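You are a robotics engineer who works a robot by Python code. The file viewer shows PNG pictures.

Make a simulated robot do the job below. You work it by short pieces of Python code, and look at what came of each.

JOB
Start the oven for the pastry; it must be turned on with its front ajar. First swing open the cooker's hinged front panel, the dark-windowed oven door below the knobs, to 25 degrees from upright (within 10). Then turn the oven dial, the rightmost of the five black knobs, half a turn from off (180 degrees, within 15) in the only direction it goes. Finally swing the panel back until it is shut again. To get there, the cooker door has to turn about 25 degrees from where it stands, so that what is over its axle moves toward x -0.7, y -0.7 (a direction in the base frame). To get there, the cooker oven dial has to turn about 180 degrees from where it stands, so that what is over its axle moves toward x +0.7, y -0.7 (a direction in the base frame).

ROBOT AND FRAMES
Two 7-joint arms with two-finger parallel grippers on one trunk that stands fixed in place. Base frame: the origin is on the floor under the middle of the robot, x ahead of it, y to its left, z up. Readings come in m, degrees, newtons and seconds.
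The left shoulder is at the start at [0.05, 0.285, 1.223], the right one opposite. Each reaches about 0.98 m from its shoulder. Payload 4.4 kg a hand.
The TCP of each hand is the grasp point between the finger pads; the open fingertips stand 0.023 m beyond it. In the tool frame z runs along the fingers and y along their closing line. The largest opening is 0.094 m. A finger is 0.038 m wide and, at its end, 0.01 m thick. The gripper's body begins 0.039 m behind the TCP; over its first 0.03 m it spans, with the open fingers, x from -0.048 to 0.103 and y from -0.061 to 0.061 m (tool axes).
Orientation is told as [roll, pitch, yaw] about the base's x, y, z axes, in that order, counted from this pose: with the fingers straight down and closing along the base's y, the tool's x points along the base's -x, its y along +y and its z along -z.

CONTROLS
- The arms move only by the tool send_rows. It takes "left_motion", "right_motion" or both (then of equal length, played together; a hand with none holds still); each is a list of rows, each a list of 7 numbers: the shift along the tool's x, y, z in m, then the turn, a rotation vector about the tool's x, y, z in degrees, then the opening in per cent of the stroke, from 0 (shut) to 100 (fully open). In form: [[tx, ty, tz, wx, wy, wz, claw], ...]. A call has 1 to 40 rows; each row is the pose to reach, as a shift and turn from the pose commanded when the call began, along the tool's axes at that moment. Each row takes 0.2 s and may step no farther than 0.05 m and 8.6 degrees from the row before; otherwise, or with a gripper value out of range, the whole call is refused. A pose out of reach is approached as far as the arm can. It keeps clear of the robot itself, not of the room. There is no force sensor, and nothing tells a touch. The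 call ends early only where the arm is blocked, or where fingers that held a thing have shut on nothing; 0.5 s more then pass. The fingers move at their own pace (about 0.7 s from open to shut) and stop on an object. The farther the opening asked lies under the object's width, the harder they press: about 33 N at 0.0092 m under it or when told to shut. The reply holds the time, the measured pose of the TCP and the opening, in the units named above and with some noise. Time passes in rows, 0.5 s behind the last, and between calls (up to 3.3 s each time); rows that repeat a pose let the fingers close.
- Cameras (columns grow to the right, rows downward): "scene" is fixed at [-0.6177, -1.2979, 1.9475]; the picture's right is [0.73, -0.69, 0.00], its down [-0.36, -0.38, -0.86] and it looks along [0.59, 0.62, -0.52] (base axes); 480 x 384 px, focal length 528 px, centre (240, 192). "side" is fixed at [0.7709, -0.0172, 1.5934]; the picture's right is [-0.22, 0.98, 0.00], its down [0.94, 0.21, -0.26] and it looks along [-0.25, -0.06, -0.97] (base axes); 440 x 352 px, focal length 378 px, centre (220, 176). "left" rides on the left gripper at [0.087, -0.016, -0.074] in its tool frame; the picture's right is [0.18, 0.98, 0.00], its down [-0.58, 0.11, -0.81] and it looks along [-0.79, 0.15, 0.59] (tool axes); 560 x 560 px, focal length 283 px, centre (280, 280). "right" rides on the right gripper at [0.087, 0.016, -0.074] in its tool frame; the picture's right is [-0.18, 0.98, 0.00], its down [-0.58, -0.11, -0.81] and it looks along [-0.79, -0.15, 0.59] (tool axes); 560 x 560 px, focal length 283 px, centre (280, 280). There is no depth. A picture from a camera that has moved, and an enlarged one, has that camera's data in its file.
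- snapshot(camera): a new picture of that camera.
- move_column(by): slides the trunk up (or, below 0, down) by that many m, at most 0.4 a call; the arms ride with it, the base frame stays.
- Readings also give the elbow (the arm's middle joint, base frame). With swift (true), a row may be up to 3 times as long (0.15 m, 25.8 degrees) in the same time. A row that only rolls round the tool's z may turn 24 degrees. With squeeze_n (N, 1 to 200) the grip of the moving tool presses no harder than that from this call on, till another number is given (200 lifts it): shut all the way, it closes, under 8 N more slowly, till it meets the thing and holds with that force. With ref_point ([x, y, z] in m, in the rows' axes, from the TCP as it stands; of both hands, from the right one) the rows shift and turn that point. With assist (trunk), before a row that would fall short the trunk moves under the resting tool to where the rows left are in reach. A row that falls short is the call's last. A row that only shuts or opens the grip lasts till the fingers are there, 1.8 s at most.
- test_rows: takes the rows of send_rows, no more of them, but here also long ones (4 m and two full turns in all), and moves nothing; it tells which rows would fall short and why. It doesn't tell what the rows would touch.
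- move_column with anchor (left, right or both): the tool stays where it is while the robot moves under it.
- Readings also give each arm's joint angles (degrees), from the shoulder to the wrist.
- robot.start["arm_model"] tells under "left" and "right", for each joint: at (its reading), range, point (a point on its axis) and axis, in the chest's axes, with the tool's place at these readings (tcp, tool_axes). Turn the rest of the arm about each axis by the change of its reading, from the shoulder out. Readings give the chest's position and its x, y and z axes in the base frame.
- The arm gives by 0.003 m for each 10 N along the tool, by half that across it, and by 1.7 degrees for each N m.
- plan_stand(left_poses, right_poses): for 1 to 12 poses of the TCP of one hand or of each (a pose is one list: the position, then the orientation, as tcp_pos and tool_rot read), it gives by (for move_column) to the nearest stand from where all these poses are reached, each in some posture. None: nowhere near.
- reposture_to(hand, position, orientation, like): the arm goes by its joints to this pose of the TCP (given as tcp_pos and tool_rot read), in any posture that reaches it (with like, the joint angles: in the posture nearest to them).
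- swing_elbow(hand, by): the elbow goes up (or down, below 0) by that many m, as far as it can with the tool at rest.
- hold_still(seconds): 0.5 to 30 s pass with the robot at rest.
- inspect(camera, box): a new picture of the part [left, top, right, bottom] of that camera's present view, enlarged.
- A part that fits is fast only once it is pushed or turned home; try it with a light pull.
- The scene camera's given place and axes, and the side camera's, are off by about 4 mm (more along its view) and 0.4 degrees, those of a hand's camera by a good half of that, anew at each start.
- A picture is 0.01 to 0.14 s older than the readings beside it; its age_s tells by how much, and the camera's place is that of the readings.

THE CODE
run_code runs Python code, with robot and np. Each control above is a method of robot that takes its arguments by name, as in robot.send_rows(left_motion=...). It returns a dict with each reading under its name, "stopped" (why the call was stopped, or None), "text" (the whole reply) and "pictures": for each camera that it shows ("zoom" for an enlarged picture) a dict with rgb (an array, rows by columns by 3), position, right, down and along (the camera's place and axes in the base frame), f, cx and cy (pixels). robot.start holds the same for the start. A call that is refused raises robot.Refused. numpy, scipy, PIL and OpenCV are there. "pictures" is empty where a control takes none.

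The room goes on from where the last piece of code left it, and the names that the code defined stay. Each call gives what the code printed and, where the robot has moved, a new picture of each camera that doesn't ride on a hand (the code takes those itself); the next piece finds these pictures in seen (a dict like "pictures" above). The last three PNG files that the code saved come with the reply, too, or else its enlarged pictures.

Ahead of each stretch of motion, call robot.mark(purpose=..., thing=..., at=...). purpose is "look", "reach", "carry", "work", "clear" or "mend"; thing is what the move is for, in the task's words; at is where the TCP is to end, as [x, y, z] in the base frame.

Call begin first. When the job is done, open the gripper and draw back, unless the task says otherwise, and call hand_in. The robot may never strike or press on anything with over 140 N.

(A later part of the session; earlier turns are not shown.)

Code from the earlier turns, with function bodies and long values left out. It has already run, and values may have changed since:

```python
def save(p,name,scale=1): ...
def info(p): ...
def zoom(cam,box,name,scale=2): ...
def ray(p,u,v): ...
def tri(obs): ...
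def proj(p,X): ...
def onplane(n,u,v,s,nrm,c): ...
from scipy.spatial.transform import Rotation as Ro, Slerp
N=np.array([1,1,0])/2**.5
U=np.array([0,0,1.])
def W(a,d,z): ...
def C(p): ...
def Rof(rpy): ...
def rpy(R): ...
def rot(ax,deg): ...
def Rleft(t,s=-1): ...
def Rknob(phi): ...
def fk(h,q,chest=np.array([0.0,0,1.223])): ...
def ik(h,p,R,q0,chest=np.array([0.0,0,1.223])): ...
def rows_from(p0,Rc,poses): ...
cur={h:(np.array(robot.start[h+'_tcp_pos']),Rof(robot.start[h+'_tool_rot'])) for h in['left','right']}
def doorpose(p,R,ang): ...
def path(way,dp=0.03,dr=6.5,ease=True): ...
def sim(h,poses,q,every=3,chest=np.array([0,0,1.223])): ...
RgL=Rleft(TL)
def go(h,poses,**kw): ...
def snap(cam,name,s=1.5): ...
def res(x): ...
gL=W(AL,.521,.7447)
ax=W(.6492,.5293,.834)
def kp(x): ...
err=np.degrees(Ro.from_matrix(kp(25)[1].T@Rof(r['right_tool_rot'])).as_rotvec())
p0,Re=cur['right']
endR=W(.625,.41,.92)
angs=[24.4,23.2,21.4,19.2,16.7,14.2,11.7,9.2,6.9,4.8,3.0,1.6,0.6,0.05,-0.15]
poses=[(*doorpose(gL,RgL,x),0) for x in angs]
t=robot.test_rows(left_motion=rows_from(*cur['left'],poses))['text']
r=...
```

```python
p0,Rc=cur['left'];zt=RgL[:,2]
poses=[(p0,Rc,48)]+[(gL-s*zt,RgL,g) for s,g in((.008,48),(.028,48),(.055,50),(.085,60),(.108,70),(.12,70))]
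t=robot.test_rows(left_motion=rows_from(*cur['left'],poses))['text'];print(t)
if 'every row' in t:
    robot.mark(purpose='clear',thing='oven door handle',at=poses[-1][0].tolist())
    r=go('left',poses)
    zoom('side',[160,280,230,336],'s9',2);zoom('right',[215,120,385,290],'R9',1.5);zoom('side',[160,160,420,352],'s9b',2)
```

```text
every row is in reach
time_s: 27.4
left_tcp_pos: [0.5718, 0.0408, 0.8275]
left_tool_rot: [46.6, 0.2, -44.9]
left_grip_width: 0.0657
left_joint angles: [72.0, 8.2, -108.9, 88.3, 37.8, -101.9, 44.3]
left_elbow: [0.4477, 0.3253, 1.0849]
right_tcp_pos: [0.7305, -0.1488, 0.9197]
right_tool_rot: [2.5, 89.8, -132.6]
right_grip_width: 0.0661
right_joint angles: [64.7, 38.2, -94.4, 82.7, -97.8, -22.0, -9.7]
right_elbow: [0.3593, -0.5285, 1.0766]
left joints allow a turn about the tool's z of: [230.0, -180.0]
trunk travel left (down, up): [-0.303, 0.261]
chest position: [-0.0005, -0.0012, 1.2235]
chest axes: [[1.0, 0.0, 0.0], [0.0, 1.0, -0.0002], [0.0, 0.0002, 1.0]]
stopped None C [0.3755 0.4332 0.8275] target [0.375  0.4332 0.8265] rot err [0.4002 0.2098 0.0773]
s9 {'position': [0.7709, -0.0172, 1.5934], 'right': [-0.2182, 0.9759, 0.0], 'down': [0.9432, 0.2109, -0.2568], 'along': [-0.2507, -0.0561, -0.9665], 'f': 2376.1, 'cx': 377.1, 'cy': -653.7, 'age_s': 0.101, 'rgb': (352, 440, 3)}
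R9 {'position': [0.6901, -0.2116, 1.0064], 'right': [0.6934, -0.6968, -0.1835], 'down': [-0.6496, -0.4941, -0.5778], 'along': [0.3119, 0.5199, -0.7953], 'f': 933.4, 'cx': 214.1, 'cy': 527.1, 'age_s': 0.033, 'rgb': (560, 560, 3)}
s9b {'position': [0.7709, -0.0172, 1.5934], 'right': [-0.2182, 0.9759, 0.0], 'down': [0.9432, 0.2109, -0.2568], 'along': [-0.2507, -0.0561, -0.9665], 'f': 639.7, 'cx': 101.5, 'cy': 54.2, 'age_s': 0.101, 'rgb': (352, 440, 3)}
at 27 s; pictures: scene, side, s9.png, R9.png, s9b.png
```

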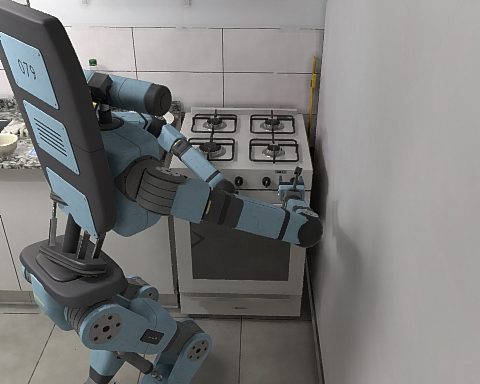

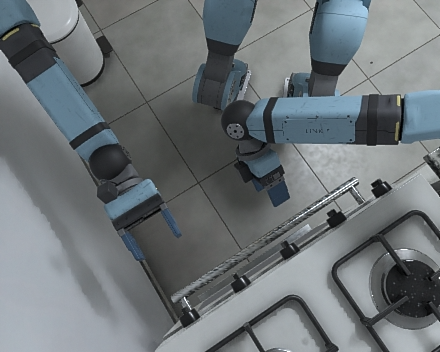

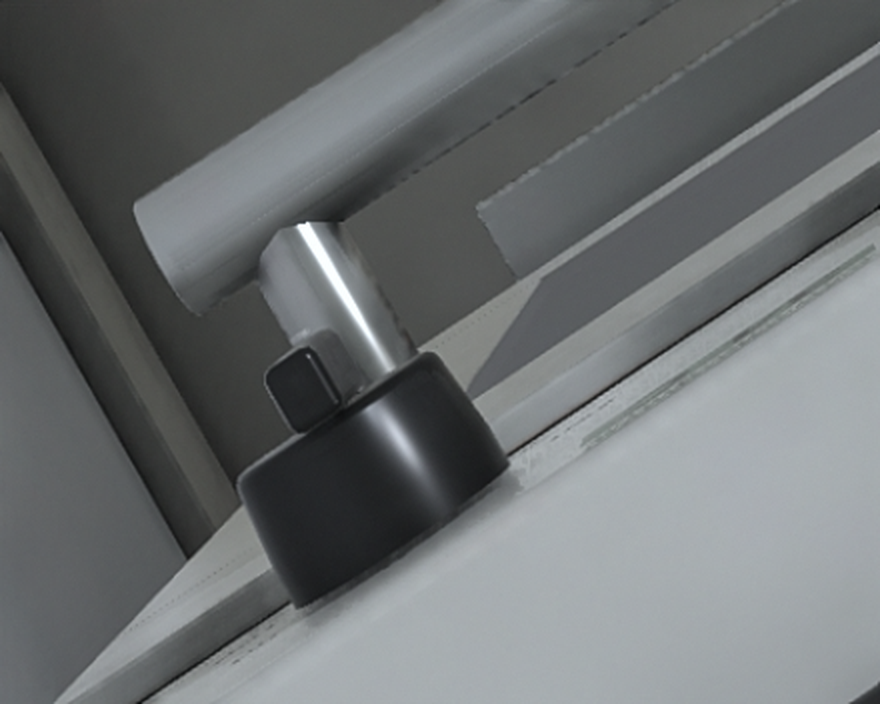

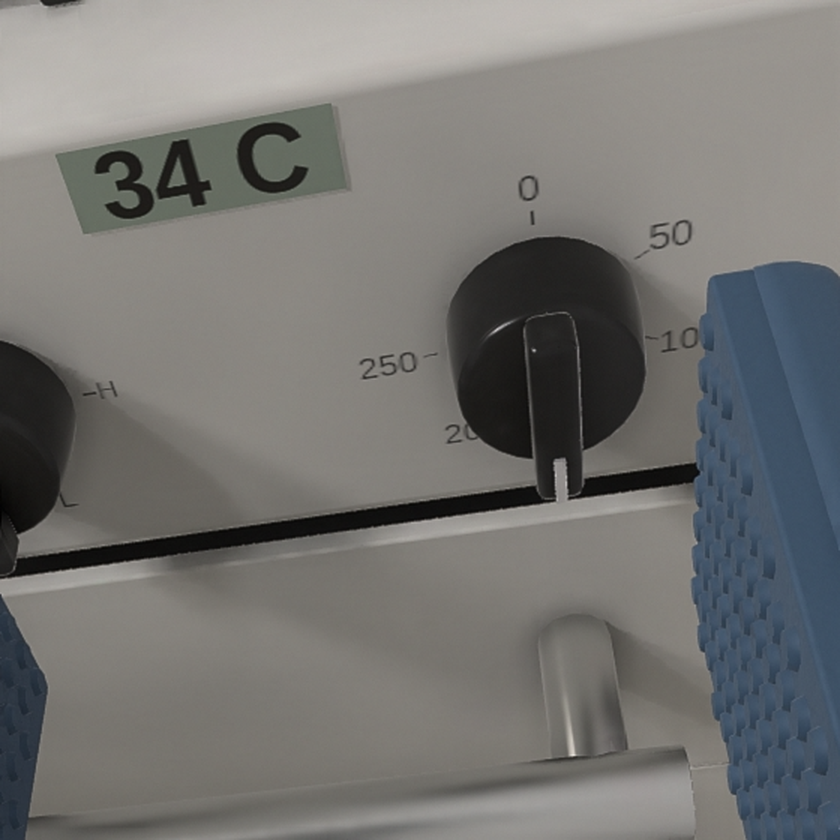

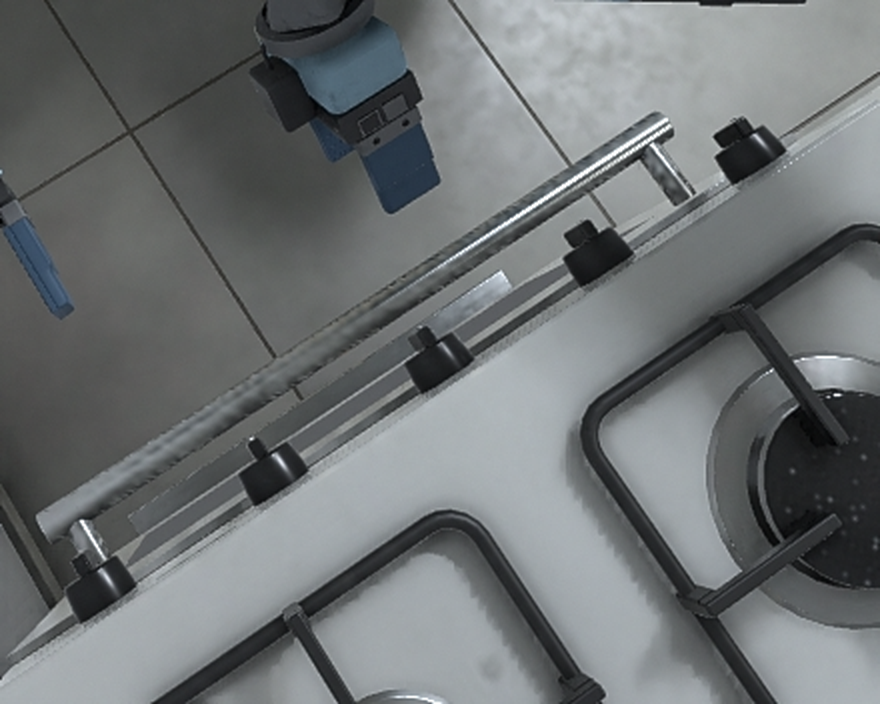

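Request:
hand_in()

```text
Handed in.
```

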